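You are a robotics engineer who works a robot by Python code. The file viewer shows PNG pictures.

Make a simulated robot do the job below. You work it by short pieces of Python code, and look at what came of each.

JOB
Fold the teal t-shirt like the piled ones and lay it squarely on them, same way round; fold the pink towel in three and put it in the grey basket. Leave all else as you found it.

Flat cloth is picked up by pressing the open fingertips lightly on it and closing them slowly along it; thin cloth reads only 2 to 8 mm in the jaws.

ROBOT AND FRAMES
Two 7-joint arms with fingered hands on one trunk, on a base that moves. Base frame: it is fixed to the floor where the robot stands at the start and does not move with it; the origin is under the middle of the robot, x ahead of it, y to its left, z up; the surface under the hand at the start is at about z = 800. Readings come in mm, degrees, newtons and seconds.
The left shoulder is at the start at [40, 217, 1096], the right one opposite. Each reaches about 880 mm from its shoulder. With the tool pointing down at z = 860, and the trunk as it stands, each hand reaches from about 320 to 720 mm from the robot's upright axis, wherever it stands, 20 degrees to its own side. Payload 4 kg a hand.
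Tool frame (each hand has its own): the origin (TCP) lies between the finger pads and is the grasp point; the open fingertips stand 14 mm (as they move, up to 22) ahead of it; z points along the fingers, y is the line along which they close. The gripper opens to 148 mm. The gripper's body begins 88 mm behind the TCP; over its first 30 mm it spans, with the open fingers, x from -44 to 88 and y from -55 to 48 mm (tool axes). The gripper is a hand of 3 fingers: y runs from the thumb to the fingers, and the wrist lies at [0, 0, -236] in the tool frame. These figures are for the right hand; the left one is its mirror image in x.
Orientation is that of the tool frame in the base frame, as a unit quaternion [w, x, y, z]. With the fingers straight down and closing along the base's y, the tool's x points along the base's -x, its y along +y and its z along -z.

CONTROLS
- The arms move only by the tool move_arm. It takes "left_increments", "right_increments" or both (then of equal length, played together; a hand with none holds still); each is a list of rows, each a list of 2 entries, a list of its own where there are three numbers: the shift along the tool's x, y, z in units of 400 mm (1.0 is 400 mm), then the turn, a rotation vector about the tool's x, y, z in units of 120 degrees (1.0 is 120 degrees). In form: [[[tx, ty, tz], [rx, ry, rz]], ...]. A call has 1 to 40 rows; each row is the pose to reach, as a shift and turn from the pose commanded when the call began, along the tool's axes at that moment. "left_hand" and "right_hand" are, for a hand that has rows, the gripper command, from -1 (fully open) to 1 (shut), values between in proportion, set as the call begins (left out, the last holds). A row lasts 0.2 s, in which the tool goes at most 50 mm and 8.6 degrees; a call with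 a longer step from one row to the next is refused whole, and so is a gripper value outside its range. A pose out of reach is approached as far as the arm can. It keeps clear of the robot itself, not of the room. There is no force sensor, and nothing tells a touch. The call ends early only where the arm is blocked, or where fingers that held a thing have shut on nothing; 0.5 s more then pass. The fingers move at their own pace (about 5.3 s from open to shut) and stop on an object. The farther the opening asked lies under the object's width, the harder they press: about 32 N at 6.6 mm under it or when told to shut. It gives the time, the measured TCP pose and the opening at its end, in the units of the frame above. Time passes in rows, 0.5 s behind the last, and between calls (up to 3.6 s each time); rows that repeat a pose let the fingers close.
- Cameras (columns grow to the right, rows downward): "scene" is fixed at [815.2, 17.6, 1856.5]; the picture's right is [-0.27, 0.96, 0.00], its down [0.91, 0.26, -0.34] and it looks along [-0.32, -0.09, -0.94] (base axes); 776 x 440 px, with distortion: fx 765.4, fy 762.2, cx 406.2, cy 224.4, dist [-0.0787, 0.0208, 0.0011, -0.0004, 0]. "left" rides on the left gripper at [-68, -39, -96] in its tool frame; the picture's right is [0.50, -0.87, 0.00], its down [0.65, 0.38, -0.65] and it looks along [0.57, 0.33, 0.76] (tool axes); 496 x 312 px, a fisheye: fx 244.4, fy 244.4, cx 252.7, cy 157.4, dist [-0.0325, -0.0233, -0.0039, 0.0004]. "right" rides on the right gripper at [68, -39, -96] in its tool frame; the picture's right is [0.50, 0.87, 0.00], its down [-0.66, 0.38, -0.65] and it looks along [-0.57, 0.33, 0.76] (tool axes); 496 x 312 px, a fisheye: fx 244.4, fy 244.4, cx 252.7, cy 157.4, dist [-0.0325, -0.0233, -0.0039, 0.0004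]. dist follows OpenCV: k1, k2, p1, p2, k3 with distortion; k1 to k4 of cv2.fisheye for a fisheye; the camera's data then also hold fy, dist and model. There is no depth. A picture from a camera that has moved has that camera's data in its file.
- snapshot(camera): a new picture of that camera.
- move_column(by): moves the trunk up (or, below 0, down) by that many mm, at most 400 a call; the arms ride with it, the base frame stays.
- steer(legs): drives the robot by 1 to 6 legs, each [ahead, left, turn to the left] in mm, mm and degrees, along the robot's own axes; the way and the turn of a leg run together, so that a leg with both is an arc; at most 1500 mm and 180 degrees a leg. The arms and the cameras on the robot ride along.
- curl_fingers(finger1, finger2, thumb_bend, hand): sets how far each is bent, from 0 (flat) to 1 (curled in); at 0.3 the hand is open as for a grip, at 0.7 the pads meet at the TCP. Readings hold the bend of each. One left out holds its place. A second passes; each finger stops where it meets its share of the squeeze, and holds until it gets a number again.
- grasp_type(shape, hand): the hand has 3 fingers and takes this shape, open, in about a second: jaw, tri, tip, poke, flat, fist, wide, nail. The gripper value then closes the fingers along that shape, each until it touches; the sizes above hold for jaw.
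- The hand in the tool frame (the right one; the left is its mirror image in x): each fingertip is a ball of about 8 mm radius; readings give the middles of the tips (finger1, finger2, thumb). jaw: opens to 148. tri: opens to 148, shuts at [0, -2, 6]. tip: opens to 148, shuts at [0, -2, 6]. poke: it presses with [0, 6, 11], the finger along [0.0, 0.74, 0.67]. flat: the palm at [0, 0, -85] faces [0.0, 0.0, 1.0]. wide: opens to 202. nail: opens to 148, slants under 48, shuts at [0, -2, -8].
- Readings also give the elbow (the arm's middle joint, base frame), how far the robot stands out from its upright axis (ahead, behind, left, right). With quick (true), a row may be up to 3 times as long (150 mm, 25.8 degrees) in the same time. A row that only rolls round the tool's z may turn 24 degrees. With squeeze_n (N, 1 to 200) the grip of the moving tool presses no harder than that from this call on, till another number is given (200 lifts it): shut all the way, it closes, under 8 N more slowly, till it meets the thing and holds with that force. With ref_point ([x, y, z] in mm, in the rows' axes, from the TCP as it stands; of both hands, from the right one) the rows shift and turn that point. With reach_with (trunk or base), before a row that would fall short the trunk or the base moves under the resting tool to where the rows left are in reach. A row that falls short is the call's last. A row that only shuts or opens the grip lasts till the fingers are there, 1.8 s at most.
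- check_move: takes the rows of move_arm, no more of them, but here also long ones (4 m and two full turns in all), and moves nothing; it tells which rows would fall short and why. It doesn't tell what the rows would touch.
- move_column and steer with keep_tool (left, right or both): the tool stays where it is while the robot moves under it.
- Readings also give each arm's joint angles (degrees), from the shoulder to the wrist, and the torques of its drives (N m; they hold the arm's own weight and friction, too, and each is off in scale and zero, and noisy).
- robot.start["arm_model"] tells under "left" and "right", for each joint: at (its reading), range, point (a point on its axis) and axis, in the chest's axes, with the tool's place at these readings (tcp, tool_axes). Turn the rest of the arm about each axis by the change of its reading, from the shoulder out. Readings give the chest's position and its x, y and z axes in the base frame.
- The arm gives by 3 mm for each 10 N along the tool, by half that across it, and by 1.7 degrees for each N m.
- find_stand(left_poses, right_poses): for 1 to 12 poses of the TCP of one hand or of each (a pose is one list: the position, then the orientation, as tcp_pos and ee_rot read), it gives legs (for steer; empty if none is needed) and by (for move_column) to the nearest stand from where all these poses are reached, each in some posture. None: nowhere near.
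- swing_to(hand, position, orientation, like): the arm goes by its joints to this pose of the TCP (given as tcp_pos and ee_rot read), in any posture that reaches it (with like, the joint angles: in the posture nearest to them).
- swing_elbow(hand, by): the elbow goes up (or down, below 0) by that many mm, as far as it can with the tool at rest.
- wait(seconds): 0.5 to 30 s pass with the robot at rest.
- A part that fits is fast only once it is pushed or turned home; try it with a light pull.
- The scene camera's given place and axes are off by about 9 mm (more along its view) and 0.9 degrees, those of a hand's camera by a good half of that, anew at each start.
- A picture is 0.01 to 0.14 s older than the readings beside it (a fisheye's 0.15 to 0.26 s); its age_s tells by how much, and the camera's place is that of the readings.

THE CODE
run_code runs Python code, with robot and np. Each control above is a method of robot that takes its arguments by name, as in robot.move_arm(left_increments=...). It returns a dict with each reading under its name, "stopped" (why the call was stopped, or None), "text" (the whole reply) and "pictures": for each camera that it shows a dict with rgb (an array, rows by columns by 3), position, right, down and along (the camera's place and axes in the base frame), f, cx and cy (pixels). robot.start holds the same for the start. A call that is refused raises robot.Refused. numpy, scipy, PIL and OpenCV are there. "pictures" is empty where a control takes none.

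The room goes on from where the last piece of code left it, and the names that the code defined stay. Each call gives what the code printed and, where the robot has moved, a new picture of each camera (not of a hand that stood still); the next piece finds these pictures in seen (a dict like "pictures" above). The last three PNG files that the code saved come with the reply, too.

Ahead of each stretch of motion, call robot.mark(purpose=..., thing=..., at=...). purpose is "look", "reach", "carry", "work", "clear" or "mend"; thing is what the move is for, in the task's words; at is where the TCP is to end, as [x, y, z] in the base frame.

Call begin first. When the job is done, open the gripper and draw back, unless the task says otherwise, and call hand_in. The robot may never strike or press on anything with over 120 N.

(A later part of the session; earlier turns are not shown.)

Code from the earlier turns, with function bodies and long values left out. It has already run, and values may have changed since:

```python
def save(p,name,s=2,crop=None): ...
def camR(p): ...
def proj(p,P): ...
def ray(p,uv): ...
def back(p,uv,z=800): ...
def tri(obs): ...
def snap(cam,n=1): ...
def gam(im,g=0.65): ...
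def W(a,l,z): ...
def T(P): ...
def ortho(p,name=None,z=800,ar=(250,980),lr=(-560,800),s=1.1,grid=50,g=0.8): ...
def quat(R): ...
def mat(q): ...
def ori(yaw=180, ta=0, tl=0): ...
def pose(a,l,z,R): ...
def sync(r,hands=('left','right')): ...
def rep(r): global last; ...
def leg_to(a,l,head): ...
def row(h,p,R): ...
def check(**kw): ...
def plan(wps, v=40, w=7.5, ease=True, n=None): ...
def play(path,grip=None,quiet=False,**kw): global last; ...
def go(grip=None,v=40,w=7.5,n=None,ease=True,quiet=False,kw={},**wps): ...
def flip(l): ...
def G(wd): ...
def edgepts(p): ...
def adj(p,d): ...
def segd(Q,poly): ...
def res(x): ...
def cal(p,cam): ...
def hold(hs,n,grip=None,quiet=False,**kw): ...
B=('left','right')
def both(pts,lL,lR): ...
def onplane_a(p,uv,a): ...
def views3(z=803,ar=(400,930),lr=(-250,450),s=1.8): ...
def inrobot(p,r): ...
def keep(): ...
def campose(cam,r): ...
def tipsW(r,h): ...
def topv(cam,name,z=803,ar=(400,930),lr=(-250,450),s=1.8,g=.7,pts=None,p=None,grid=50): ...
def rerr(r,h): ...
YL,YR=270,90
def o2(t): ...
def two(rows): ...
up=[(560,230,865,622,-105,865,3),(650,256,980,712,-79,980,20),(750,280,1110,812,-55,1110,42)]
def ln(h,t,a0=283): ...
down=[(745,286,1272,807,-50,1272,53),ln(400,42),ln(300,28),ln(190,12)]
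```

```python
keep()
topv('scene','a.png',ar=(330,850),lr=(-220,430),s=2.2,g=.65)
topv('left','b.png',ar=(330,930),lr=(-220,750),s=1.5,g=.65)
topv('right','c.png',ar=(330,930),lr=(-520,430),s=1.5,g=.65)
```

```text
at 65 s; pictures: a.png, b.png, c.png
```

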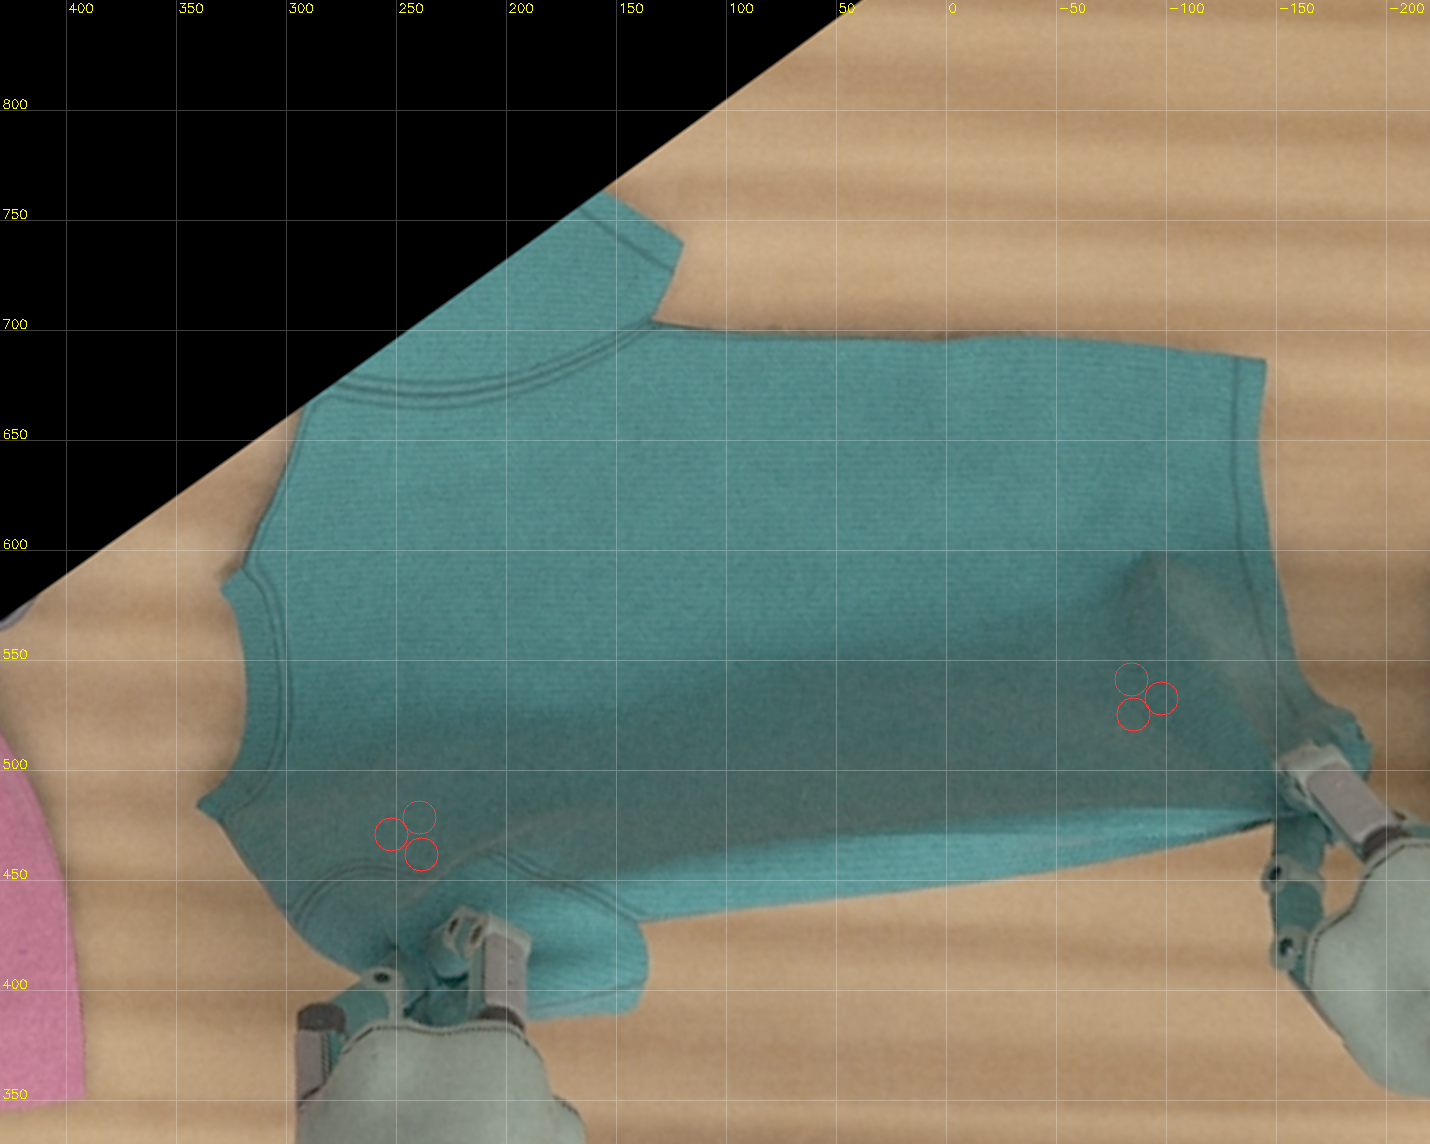

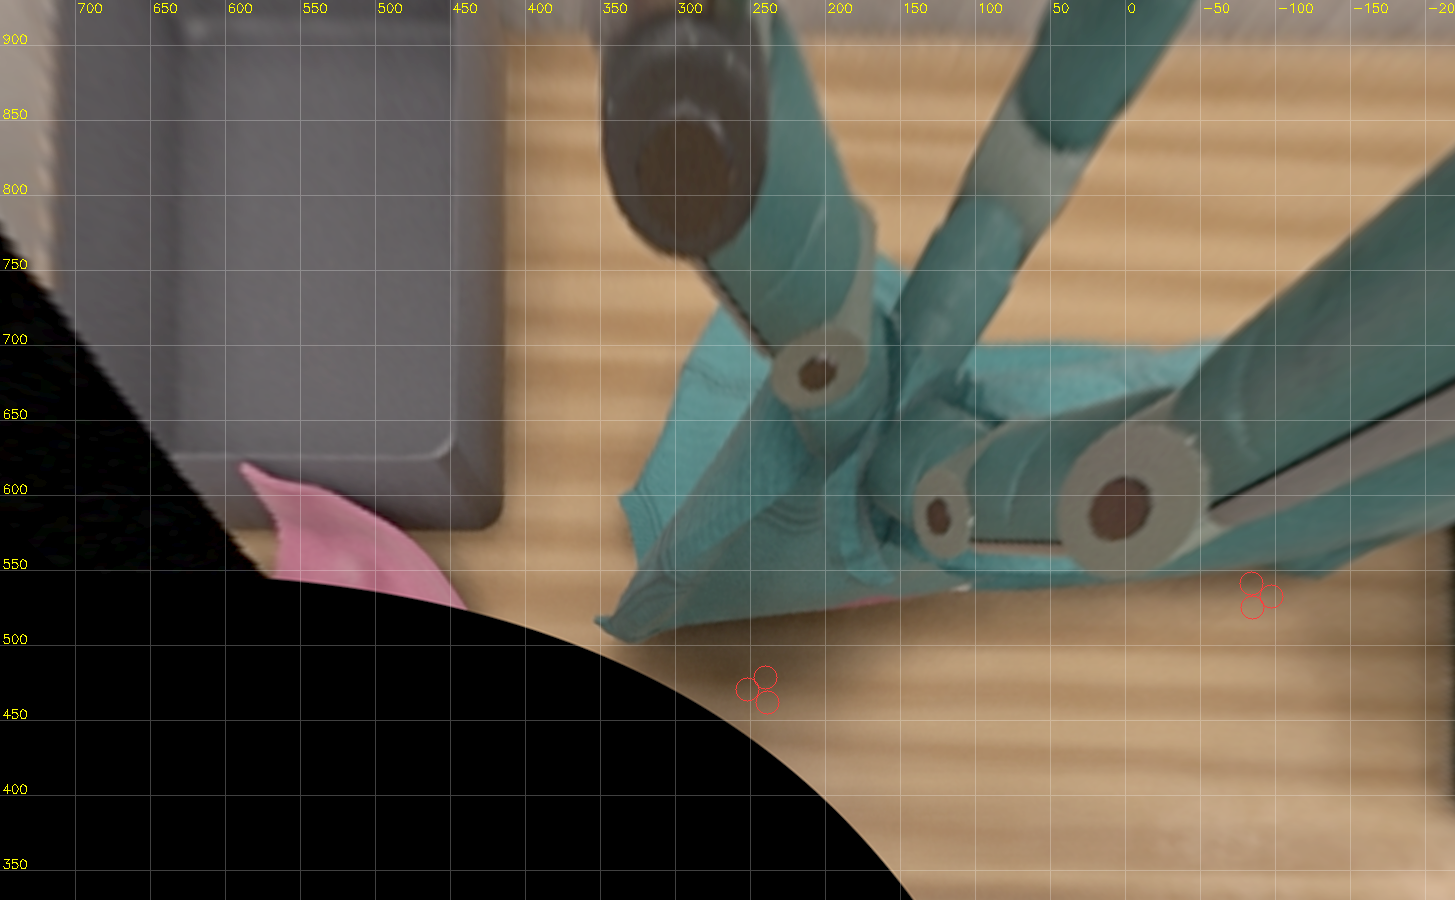

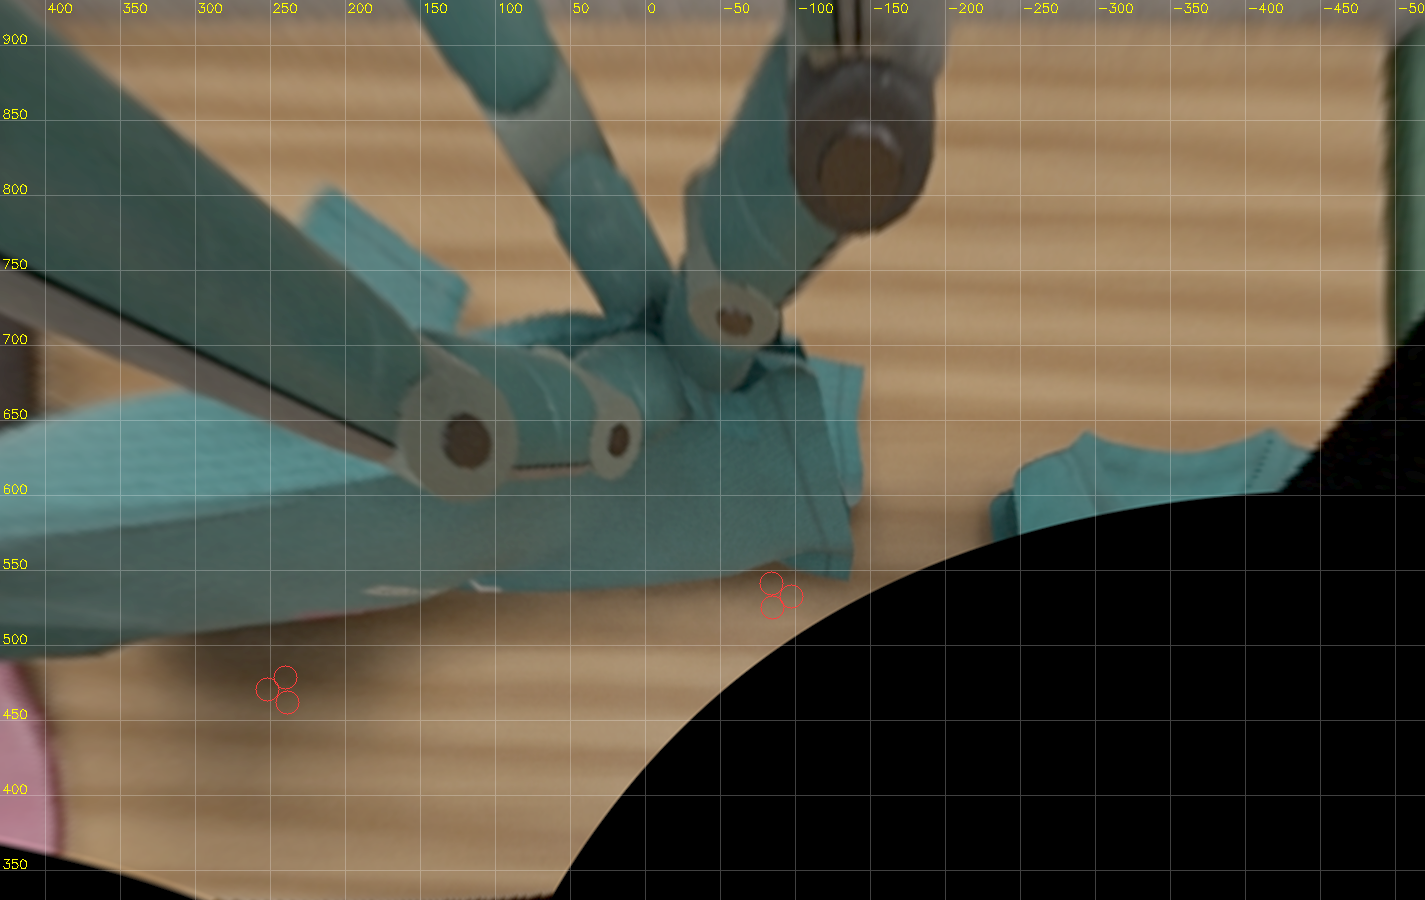

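```python
robot.mark(purpose='work',thing='teal t-shirt',at=W(526,224,828).tolist())
fo=[(440,234,955,462,-103,918,4),(422,228,922,410,-111,858,-3),(475,225,900,424,-112,846,-14),(512,224,860,434,-112,836,-22),(526,224,830,441,-112,828,-25)]
r=check(**two(fo))
if r['text'].startswith('every'): r=go(**two(fo),v=[25,25,18,15,10])
```

```text
every row is in reach
left fingertips at the last pose, as now bent (base frame): [[558.0, 35.0, 828.0], [573.0, 30.0, 822.0], [570.0, 45.0, 824.0]]
right fingertips at the last pose, as now bent (base frame): [[372.0, -243.0, 825.0], [386.0, -248.0, 818.0], [374.0, -257.0, 822.0]]
t 69.3 stopped None base [109.6, 77.2, -19.3] chest z 1095.0
  left [525.  223.5 829.7] err [-1.  -0.5 -0.3] 0.1 w 2.3 bend [0.69, 0.7, 0.7] tips [[514.0, 216.0, 828.0], [530.0, 217.0, 823.0], [523.0, 229.0, 824.0]]
     j [83.3, 25.2, -88.2, 86.3, -117.7, 124.7, 109.3] tq [19.91, -0.57, 5.87, -0.28, 0.11, 0.03, 0.19] elb [ 460.  454. 1057.]
  right [ 441.  -111.9  828.1] err [-0.   0.1  0.1] 0.2 w 0.9 bend [0.69, 0.69, 0.7] tips [[433.0, -107.0, 825.0], [447.0, -105.0, 819.0], [439.0, -120.0, 823.0]]
     j [81.2, 46.2, -87.4, 111.1, -117.0, 122.6, 114.0] tq [21.53, 2.88, 7.27, -0.06, 0.28, 0.21, -0.12] elb [ 390. -351. 1055.]
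at 69 s; pictures: scene, right, left
```

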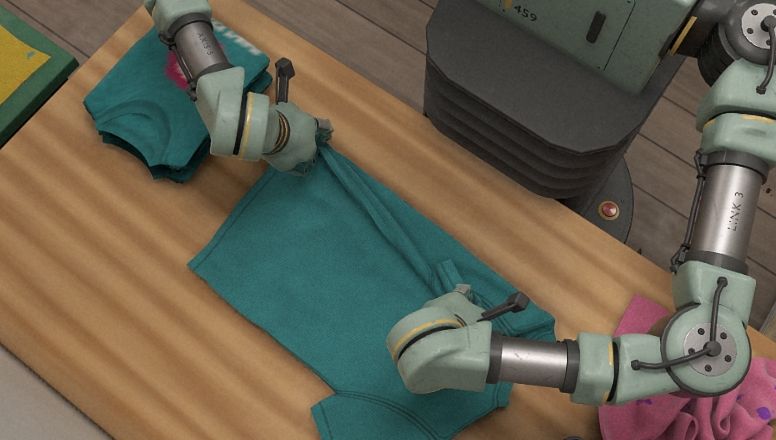

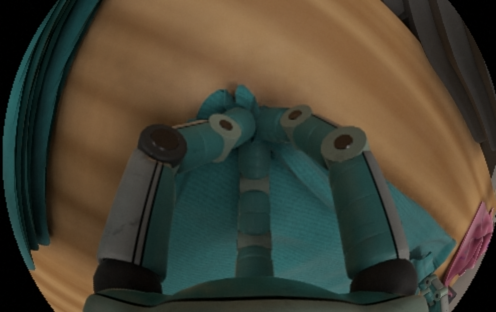

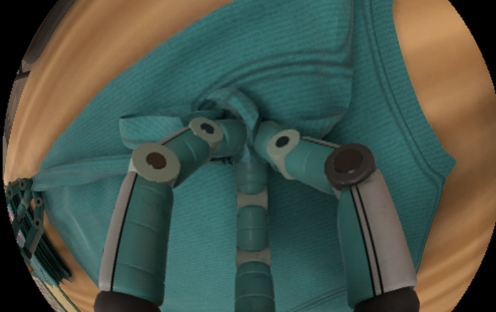

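```python
keep()
topv('scene','a.png',ar=(330,850),lr=(-220,430),s=2.2,g=.65)
topv('left','b.png',ar=(330,700),lr=(-20,430),s=2.2,g=.6)
topv('right','c.png',ar=(330,700),lr=(-220,230),s=2.2,g=.6)
```

```text
at 69 s; pictures: a.png, b.png, c.png
```

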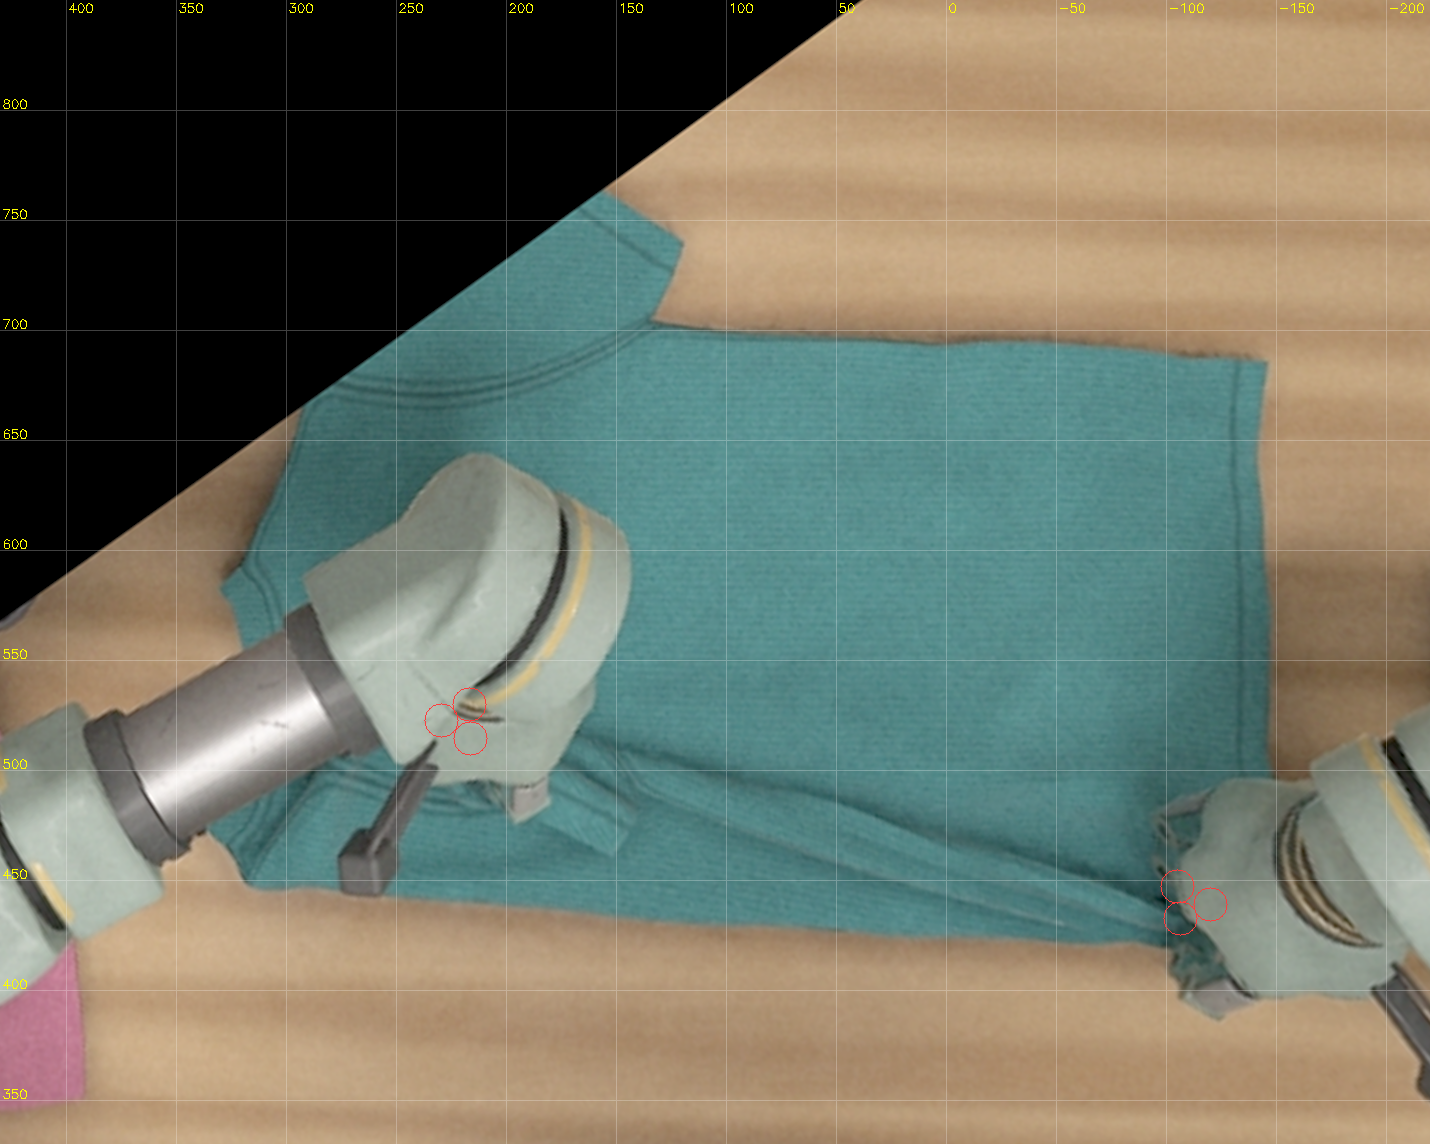

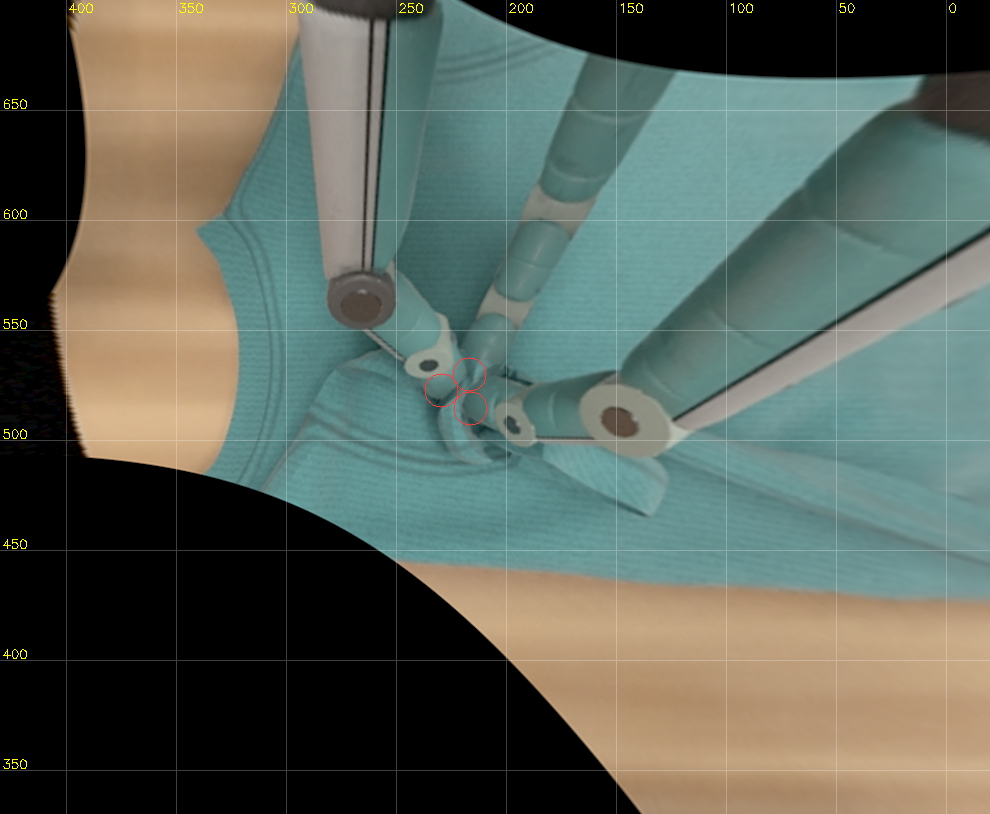

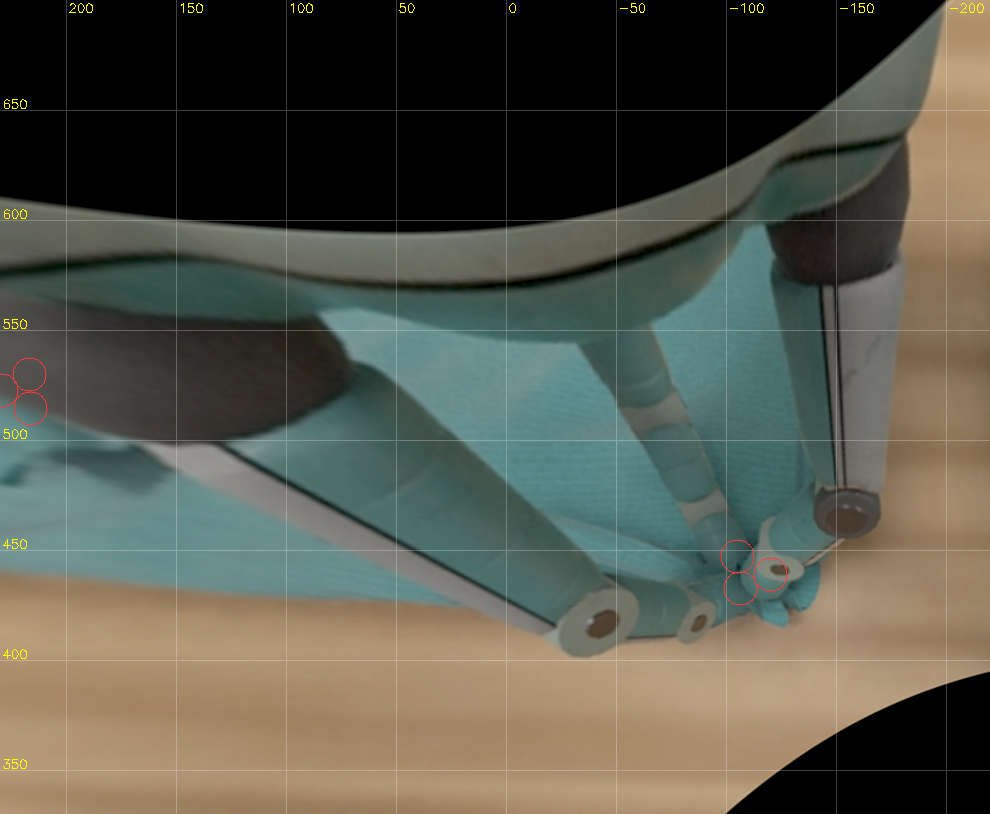

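```python
robot.mark(purpose='clear',thing='teal t-shirt',at=W(590,224,850).tolist())
r=go(**two([(534,224,828,449,-112,827,-15)]),grip=G(46),n=7,ease=False,quiet=True)
r=go(**two([(560,224,823,475,-112,822,-5),(590,224,826,505,-112,825,0)]),v=12,ease=False,quiet=True)
robot.mark(purpose='reach',thing='teal t-shirt',at=W(755,220,815).tolist())
r=go(**two([(650,222,870,570,-113,870,0),(745,220,880,655,-115,880,0)]),v=30)
```

```text
t 75.8 stopped None base [109.6, 77.2, -19.3] chest z 1095.0
  left [744.4 220.2 880. ] err [-0.6  0.2  0. ] 0.1 w 45.8 bend [0.58, 0.58, 0.58] tips [[719.0, 206.0, 874.0], [772.0, 205.0, 874.0], [745.0, 251.0, 875.0]]
     j [92.4, 6.7, -90.5, 37.6, -124.8, 111.5, 84.7] tq [23.21, -1.35, 3.61, -1.07, -0.17, -0.22, 0.1] elb [ 484.  338. 1111.]
  right [ 654.4 -115.1  879.8] err [-0.6 -0.1 -0.2] 0.2 w 45.6 bend [0.57, 0.57, 0.58] tips [[627.0, -99.0, 873.0], [681.0, -99.0, 873.0], [654.0, -146.0, 875.0]]
     j [91.2, 35.0, -87.6, 81.1, -127.3, 114.0, 98.5] tq [27.63, 0.32, 7.29, -1.66, -0.03, 0.06, -0.19] elb [ 434. -293. 1104.]
at 76 s; pictures: scene, right, left
```

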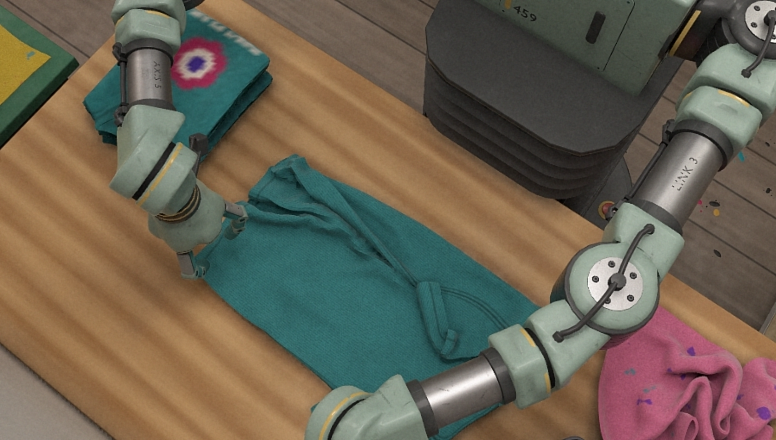

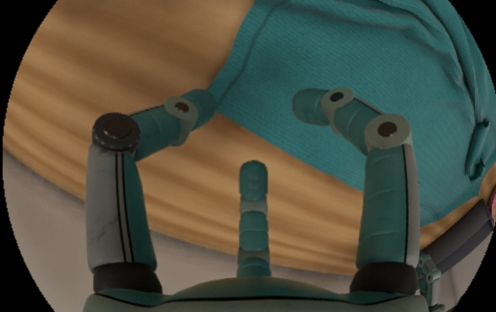

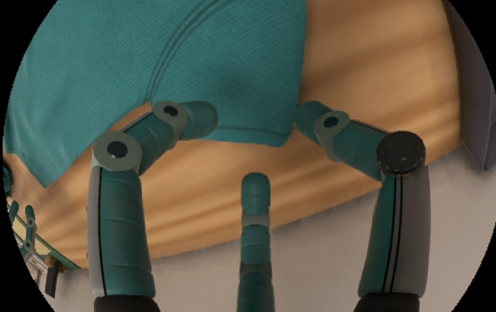

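```python
keep()
topv('scene','a.png',ar=(330,850),lr=(-220,430),s=2.2,g=.65)
topv('left','b.png',ar=(550,900),lr=(-20,430),s=2.2,g=.6)
topv('right','c.png',ar=(500,850),lr=(-220,230),s=2.2,g=.6)
```

```text
at 76 s; pictures: a.png, b.png, c.png
```

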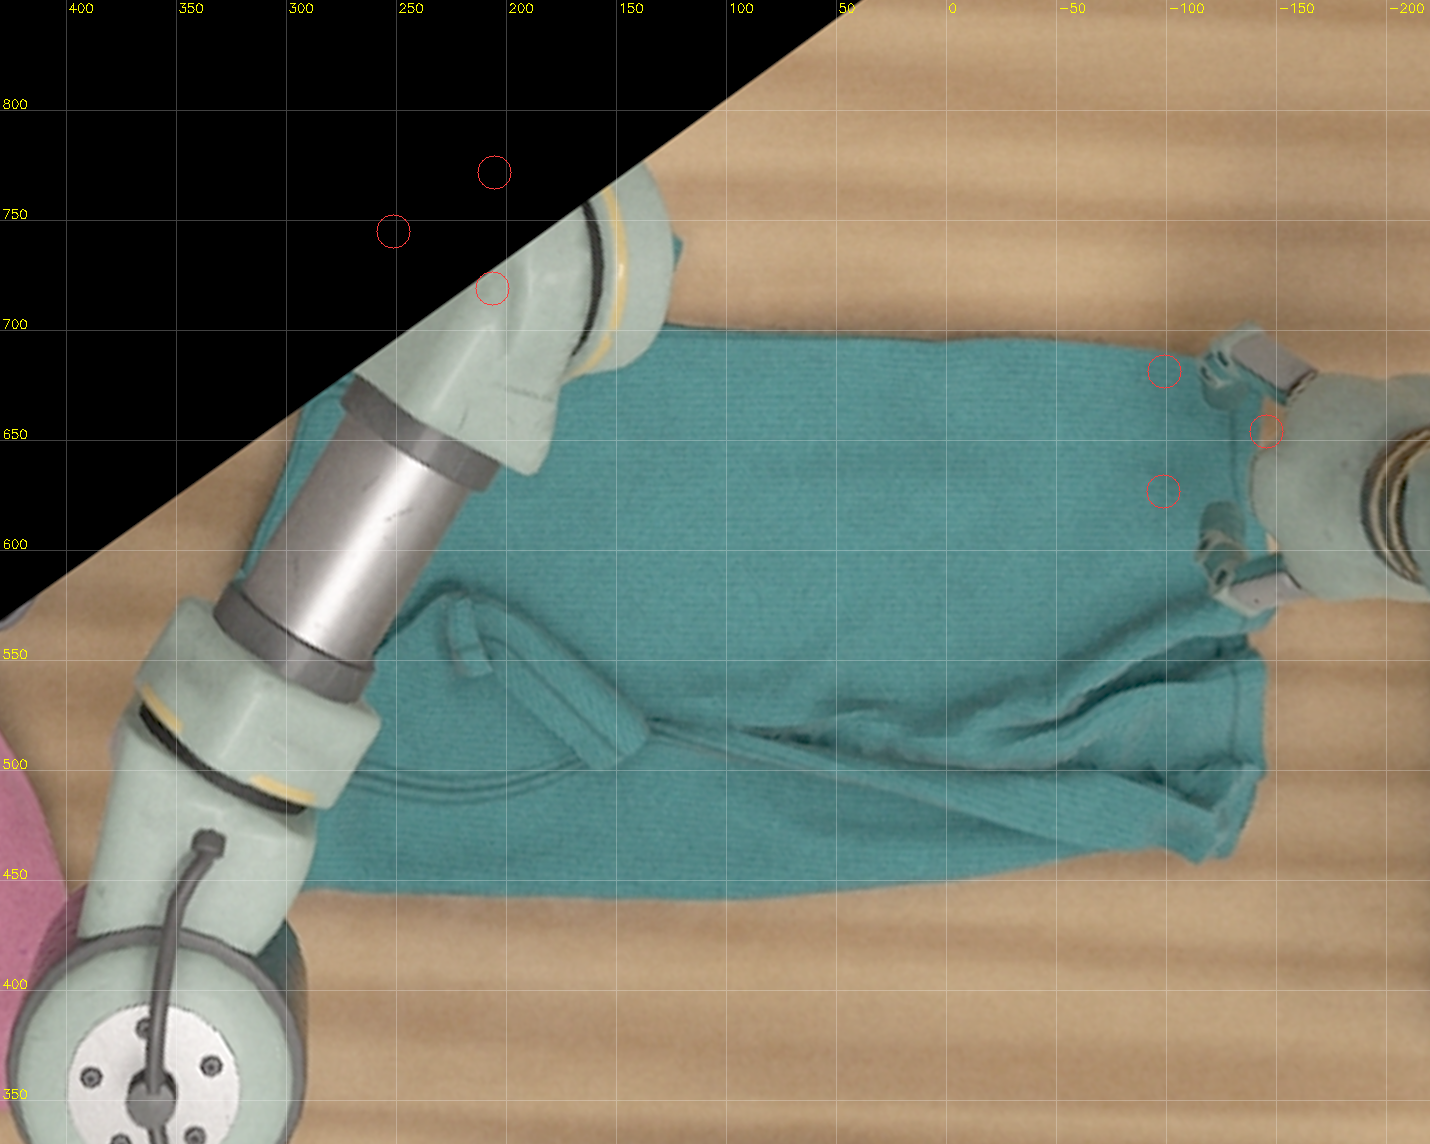

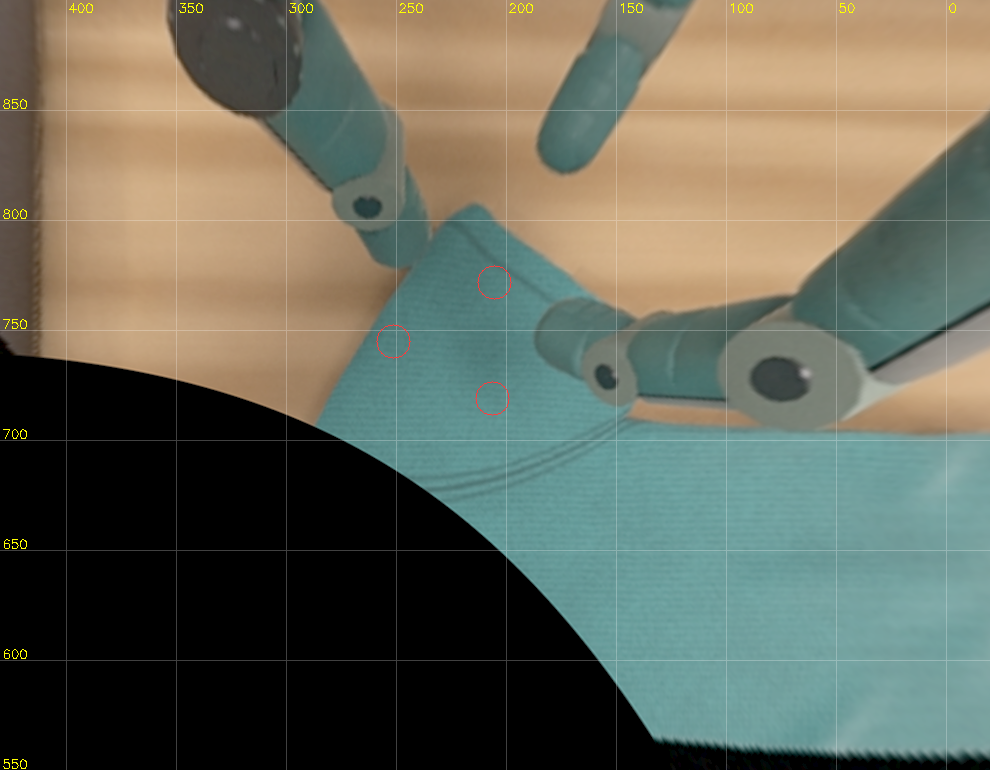

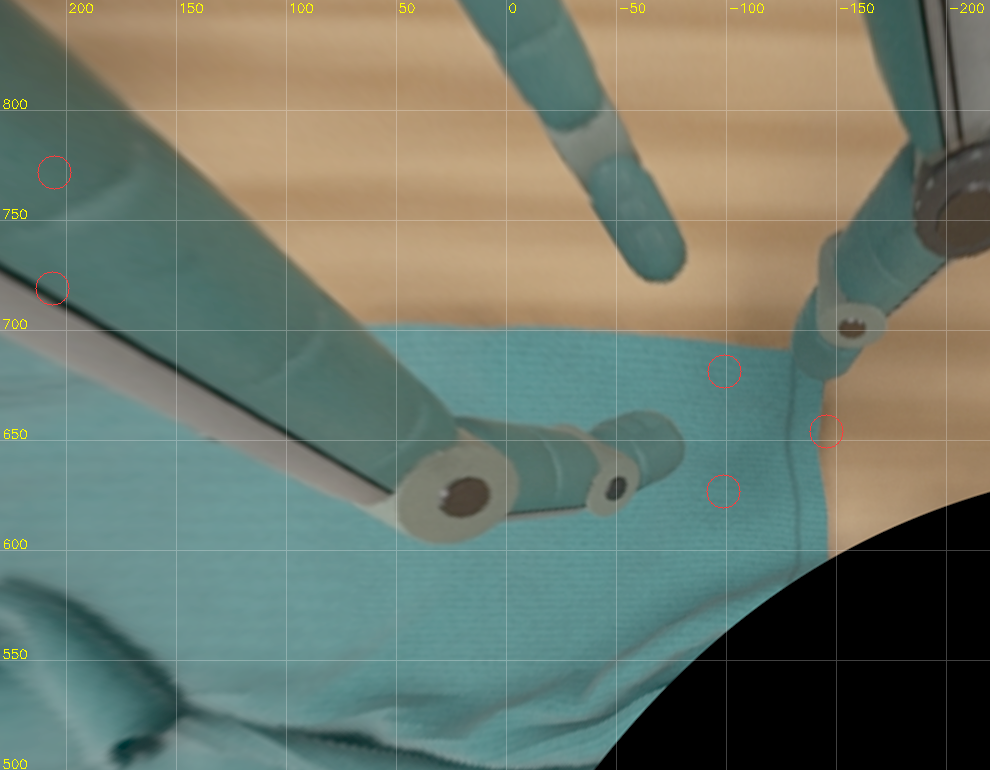

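```python
robot.mark(purpose='mend',thing='teal t-shirt',at=W(452,-116,820).tolist())
R0=ori(YR,0)
r=go(right=[(560,-116,872,R0),(502,-118,845,R0),(500,-118,818,R0)],v=[35,25,10])
r=go(right=[(452,-118,818,R0)],v=10,ease=False)
```

```text
t 78.0 stopped None base [109.6, 77.2, -19.3] chest z 1095.0
  left [744.2 219.9 879.9] err [-0.8 -0.1 -0.1] 0.1 w 45.8 bend [0.58, 0.58, 0.58] tips [[719.0, 206.0, 874.0], [771.0, 205.0, 874.0], [745.0, 251.0, 875.0]]
     j [92.3, 6.6, -90.6, 37.2, -124.7, 111.5, 84.5] tq [23.89, -1.03, 3.27, -0.59, -0.13, -0.1, 0.08] elb [ 485.  337. 1111.]
  right [ 500.  -118.7  818.3] err [ 0.  -0.7  0.3] 0.1 w 45.6 bend [0.57, 0.57, 0.58] tips [[472.0, -102.0, 812.0], [527.0, -103.0, 812.0], [500.0, -150.0, 813.0]]
     j [79.9, 50.0, -84.3, 120.5, -133.2, 111.6, 123.8] tq [19.73, 2.49, 6.35, -0.71, -0.14, -0.05, -0.21] elb [ 373. -369. 1053.]
t 79.6 stopped None base [109.6, 77.2, -19.3] chest z 1095.0
  left [744.2 220.  879.9] err [-0.8  0.  -0.1] 0.1 w 45.8 bend [0.58, 0.58, 0.58] tips [[719.0, 206.0, 874.0], [771.0, 205.0, 874.0], [745.0, 251.0, 875.0]]
     j [92.3, 6.5, -90.6, 37.1, -124.7, 111.5, 84.5] tq [23.92, -1.51, 3.76, -0.97, -0.12, -0.13, 0.06] elb [ 485.  337. 1111.]
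  right [ 451.8 -118.4  818.1] err [-0.2 -0.4  0.1] 0.0 w 45.5 bend [0.57, 0.57, 0.58] tips [[424.0, -102.0, 812.0], [478.0, -103.0, 812.0], [452.0, -149.0, 813.0]]
     j [78.0, 53.1, -83.4, 131.1, -134.7, 113.0, 130.4] tq [18.95, 3.19, 6.43, -0.08, 0.18, 0.12, -0.12] elb [ 357. -382. 1049.]
at 80 s; pictures: scene, right
```

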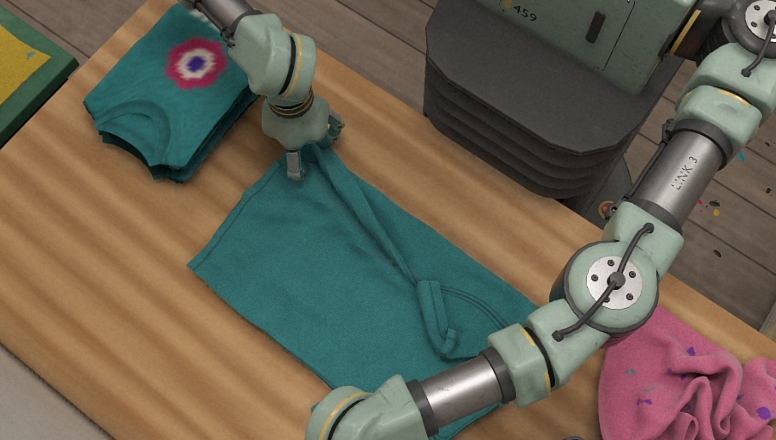

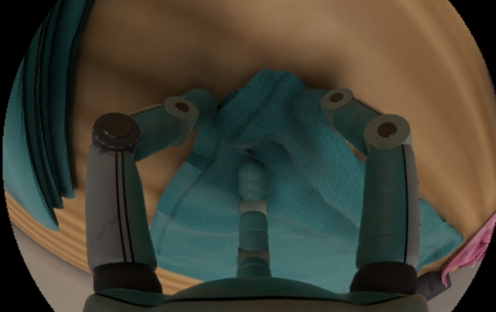

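```python
keep()
topv('scene','a.png',ar=(330,850),lr=(-220,430),s=2.2,g=.65)
topv('right','c.png',ar=(350,700),lr=(-220,230),s=2.2,g=.6)
```

```text
at 80 s; pictures: a.png, c.png
```

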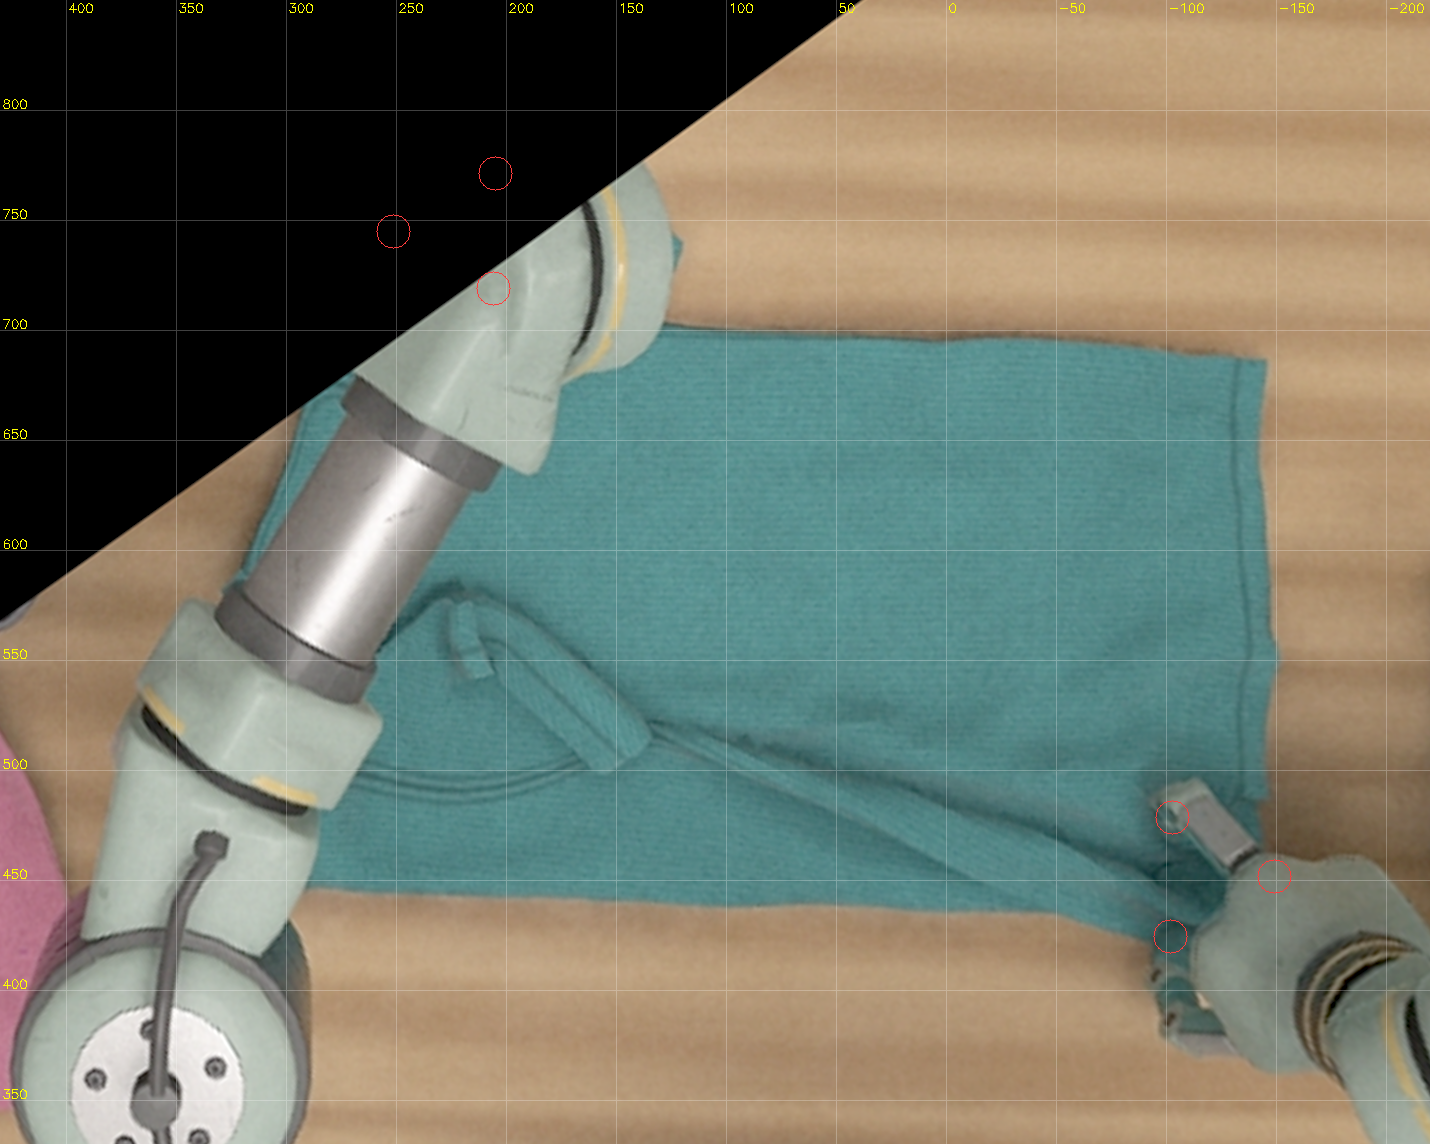

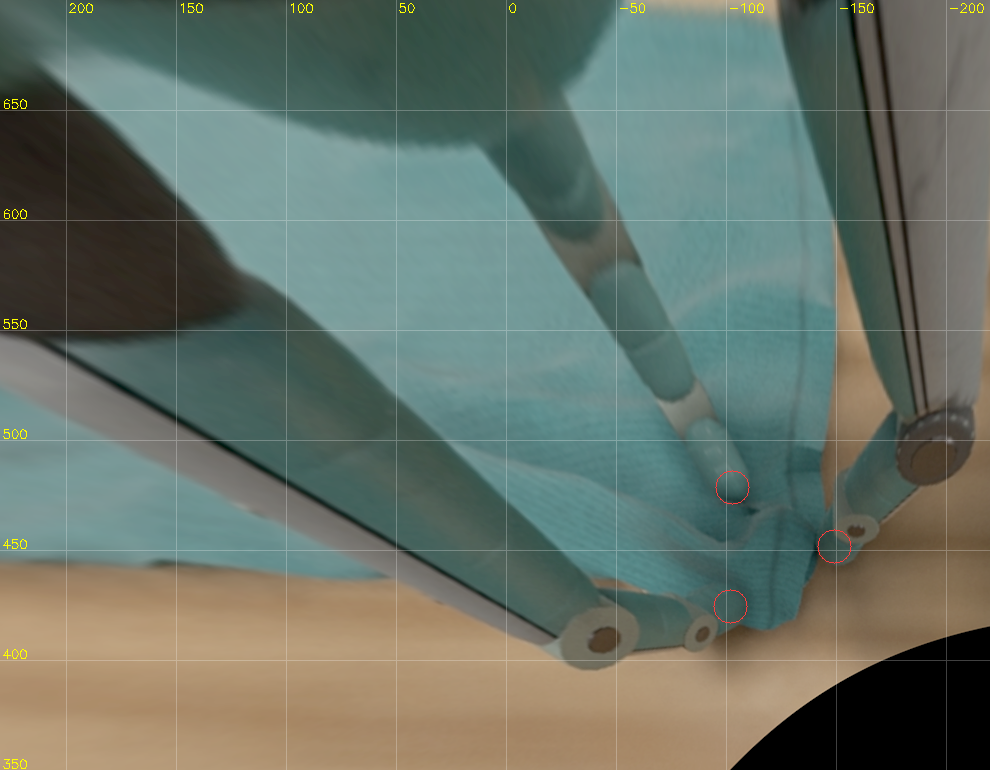

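```python
robot.mark(purpose='reach',thing='teal t-shirt',at=W(757,218,815).tolist())
RL=ori(270);RR=ori(135)
w_=dict(left=[(746,220,878,RL),(752,219,862,RL),(757,218,838,RL),(757,218,812.5,RL)],right=[(456,-118,850,ori(92)),(580,-124,868,ori(115)),(675,-127,838,RR),(675,-127,812.5,RR)])
r=check(**w_)
if r['text'].startswith('every'): r=go(**w_,v=[16,35,30,8])
```

```text
every row is in reach
left fingertips at the last pose, as now bent (base frame): [[757.0, -49.0, 807.0], [807.0, -67.0, 807.0], [797.0, -14.0, 807.0]]
right fingertips at the last pose, as now bent (base frame): [[564.0, -340.0, 806.0], [612.0, -317.0, 806.0], [608.0, -371.0, 806.0]]
t 83.2 stopped None base [109.6, 77.2, -19.3] chest z 1092.3
  left [758.9 217.7 815.2] err [ 1.9 -0.3  2.7] 0.3 w 46.5 bend [0.58, 0.58, 0.58] tips [[732.0, 203.0, 811.0], [786.0, 203.0, 810.0], [759.0, 249.0, 810.0]]
     j [86.6, -2.6, -90.3, 15.9, -123.4, 104.2, 75.9] tq [20.01, -1.71, 0.6, -1.0, -0.11, -0.17, 0.07] elb [ 481.  279. 1071.]
  right [ 674.9 -126.6  816.1] err [-0.1  0.4  3.6] 0.2 w 45.8 bend [0.58, 0.58, 0.58] tips [[645.0, -135.0, 810.0], [683.0, -97.0, 810.0], [696.0, -149.0, 811.0]]
     j [88.3, 33.3, -94.4, 73.8, -121.5, 101.4, 54.1] tq [23.58, -0.13, 4.73, -1.74, 0.03, -0.08, -0.23] elb [ 440. -283. 1082.]
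at 83 s; pictures: scene, right, left
```

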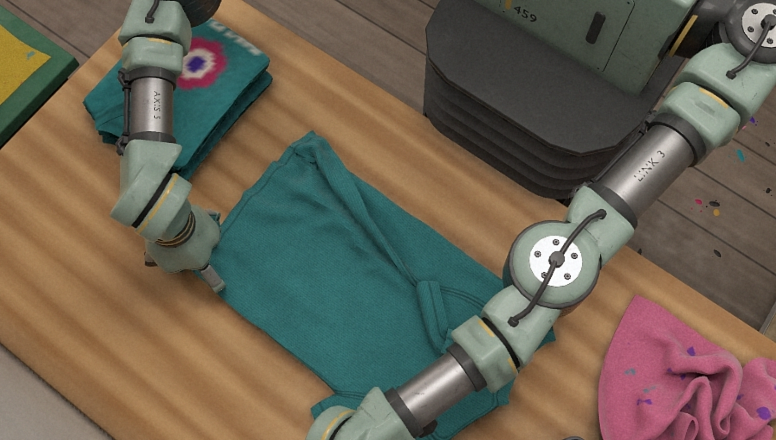

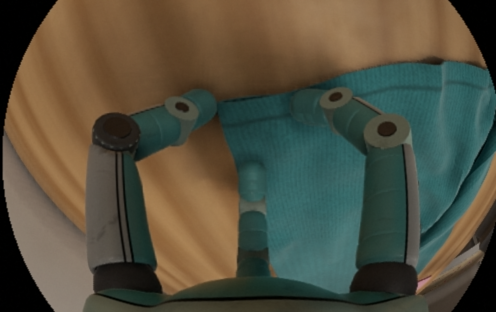

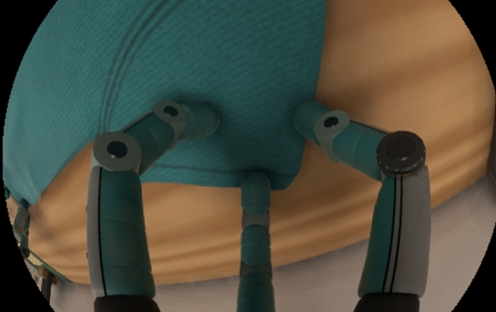

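```python
keep()
r=go(left=[(740,213,812.5,RL)],right=[(656,-116,812.5,RR)],grip=1,n=7,ease=False,quiet=True)
r=hold(B,1,grip=1)
robot.mark(purpose='work',thing='teal t-shirt',at=W(562,216,832).tolist())
fo=dict(left=[(728,213,850,ori(270,2)),(690,214,890,ori(270,6)),(635,215,903,ori(270,12)),(586,217,875,ori(270,20)),(563,218,834,ori(270,25))],
 right=[(652,-116,828,ori(135,2)),(640,-116,842,ori(135,6)),(622,-115,848,ori(135,12)),(608,-114,841,ori(135,20)),(600,-114,829,ori(135,25))])
r=check(**fo)
if r['text'].startswith('every'): r=go(**fo,v=[14,20,22,20,14])
```

```text
t 85.8 stopped None base [109.6, 77.2, -19.3] chest z 1092.2
  left [739.5 212.9 815.5] err [-0.5 -0.1  3. ] 0.3 w 2.0 bend [0.69, 0.69, 0.7] tips [[731.0, 207.0, 810.0], [748.0, 208.0, 809.0], [739.0, 221.0, 810.0]]
     j [86.4, 6.6, -90.0, 38.9, -124.9, 104.6, 89.5] tq [19.07, -1.22, 2.39, -0.19, -0.11, -0.13, 0.06] elb [ 484.  337. 1070.]
  right [ 656.8 -116.1  816.3] err [ 0.8 -0.1  3.8] 0.4 w 0.0 bend [0.69, 0.69, 0.7] tips [[647.0, -118.0, 811.0], [660.0, -107.0, 811.0], [662.0, -121.0, 809.0]]
     j [88.2, 34.8, -94.0, 80.2, -122.6, 101.6, 58.8] tq [22.17, 0.69, 4.72, -0.68, 0.24, 0.09, -0.19] elb [ 435. -292. 1081.]
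every row is in reach
left fingertips at the last pose, as now bent (base frame): [[597.0, 16.0, 825.0], [612.0, 12.0, 832.0], [608.0, 27.0, 829.0]]
right fingertips at the last pose, as now bent (base frame): [[521.0, -305.0, 819.0], [536.0, -298.0, 825.0], [534.0, -314.0, 825.0]]
t 90.4 stopped None base [109.6, 77.2, -19.3] chest z 1095.3
  left [562.6 218.8 833.9] err [-0.4  0.8 -0.1] 0.3 w 2.0 bend [0.69, 0.69, 0.7] tips [[557.0, 213.0, 825.0], [573.0, 214.0, 832.0], [565.0, 227.0, 828.0]]
     j [82.9, 32.9, -90.8, 124.9, -158.3, 110.1, 146.7] tq [16.51, -0.59, 6.12, -0.08, -0.44, -0.21, 0.03] elb [ 439.  498. 1056.]
  right [ 599.2 -114.2  828.8] err [-0.8 -0.2 -0.2] 0.2 w 0.0 bend [0.69, 0.69, 0.7] tips [[592.0, -117.0, 820.0], [603.0, -106.0, 825.0], [607.0, -119.0, 824.0]]
     j [83.8, 49.5, -91.9, 120.1, -149.2, 94.0, 90.8] tq [21.7, 1.12, 7.34, -0.42, -0.51, -0.18, -0.27] elb [ 377. -366. 1067.]
at 90 s; pictures: scene, right, left
```

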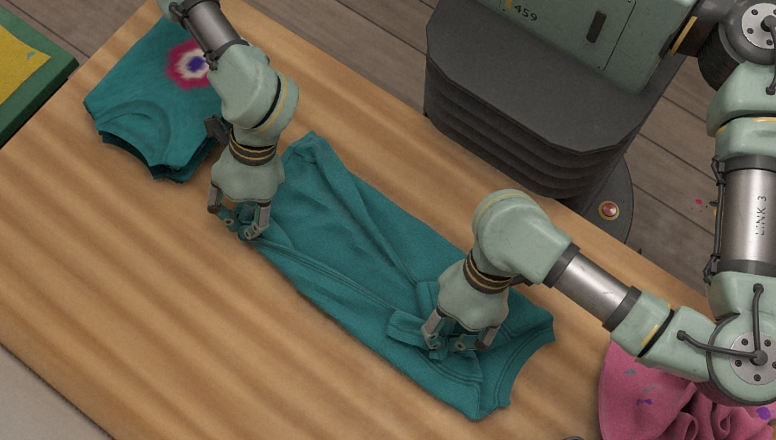

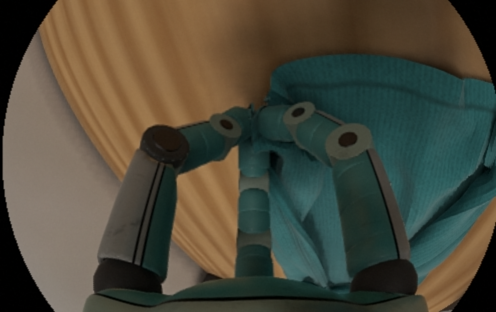

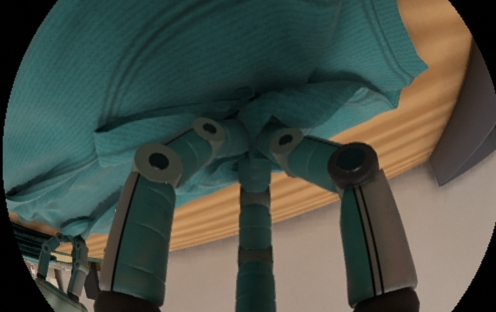

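```python
keep()
topv('scene','a.png',ar=(330,850),lr=(-220,430),s=2.2,g=.65)
topv('left','b.png',ar=(400,770),lr=(-20,430),s=2.2,g=.6,z=806)
topv('right','c.png',ar=(400,770),lr=(-220,230),s=2.2,g=.6,z=806)
```

```text
at 90 s; pictures: a.png, b.png, c.png
```

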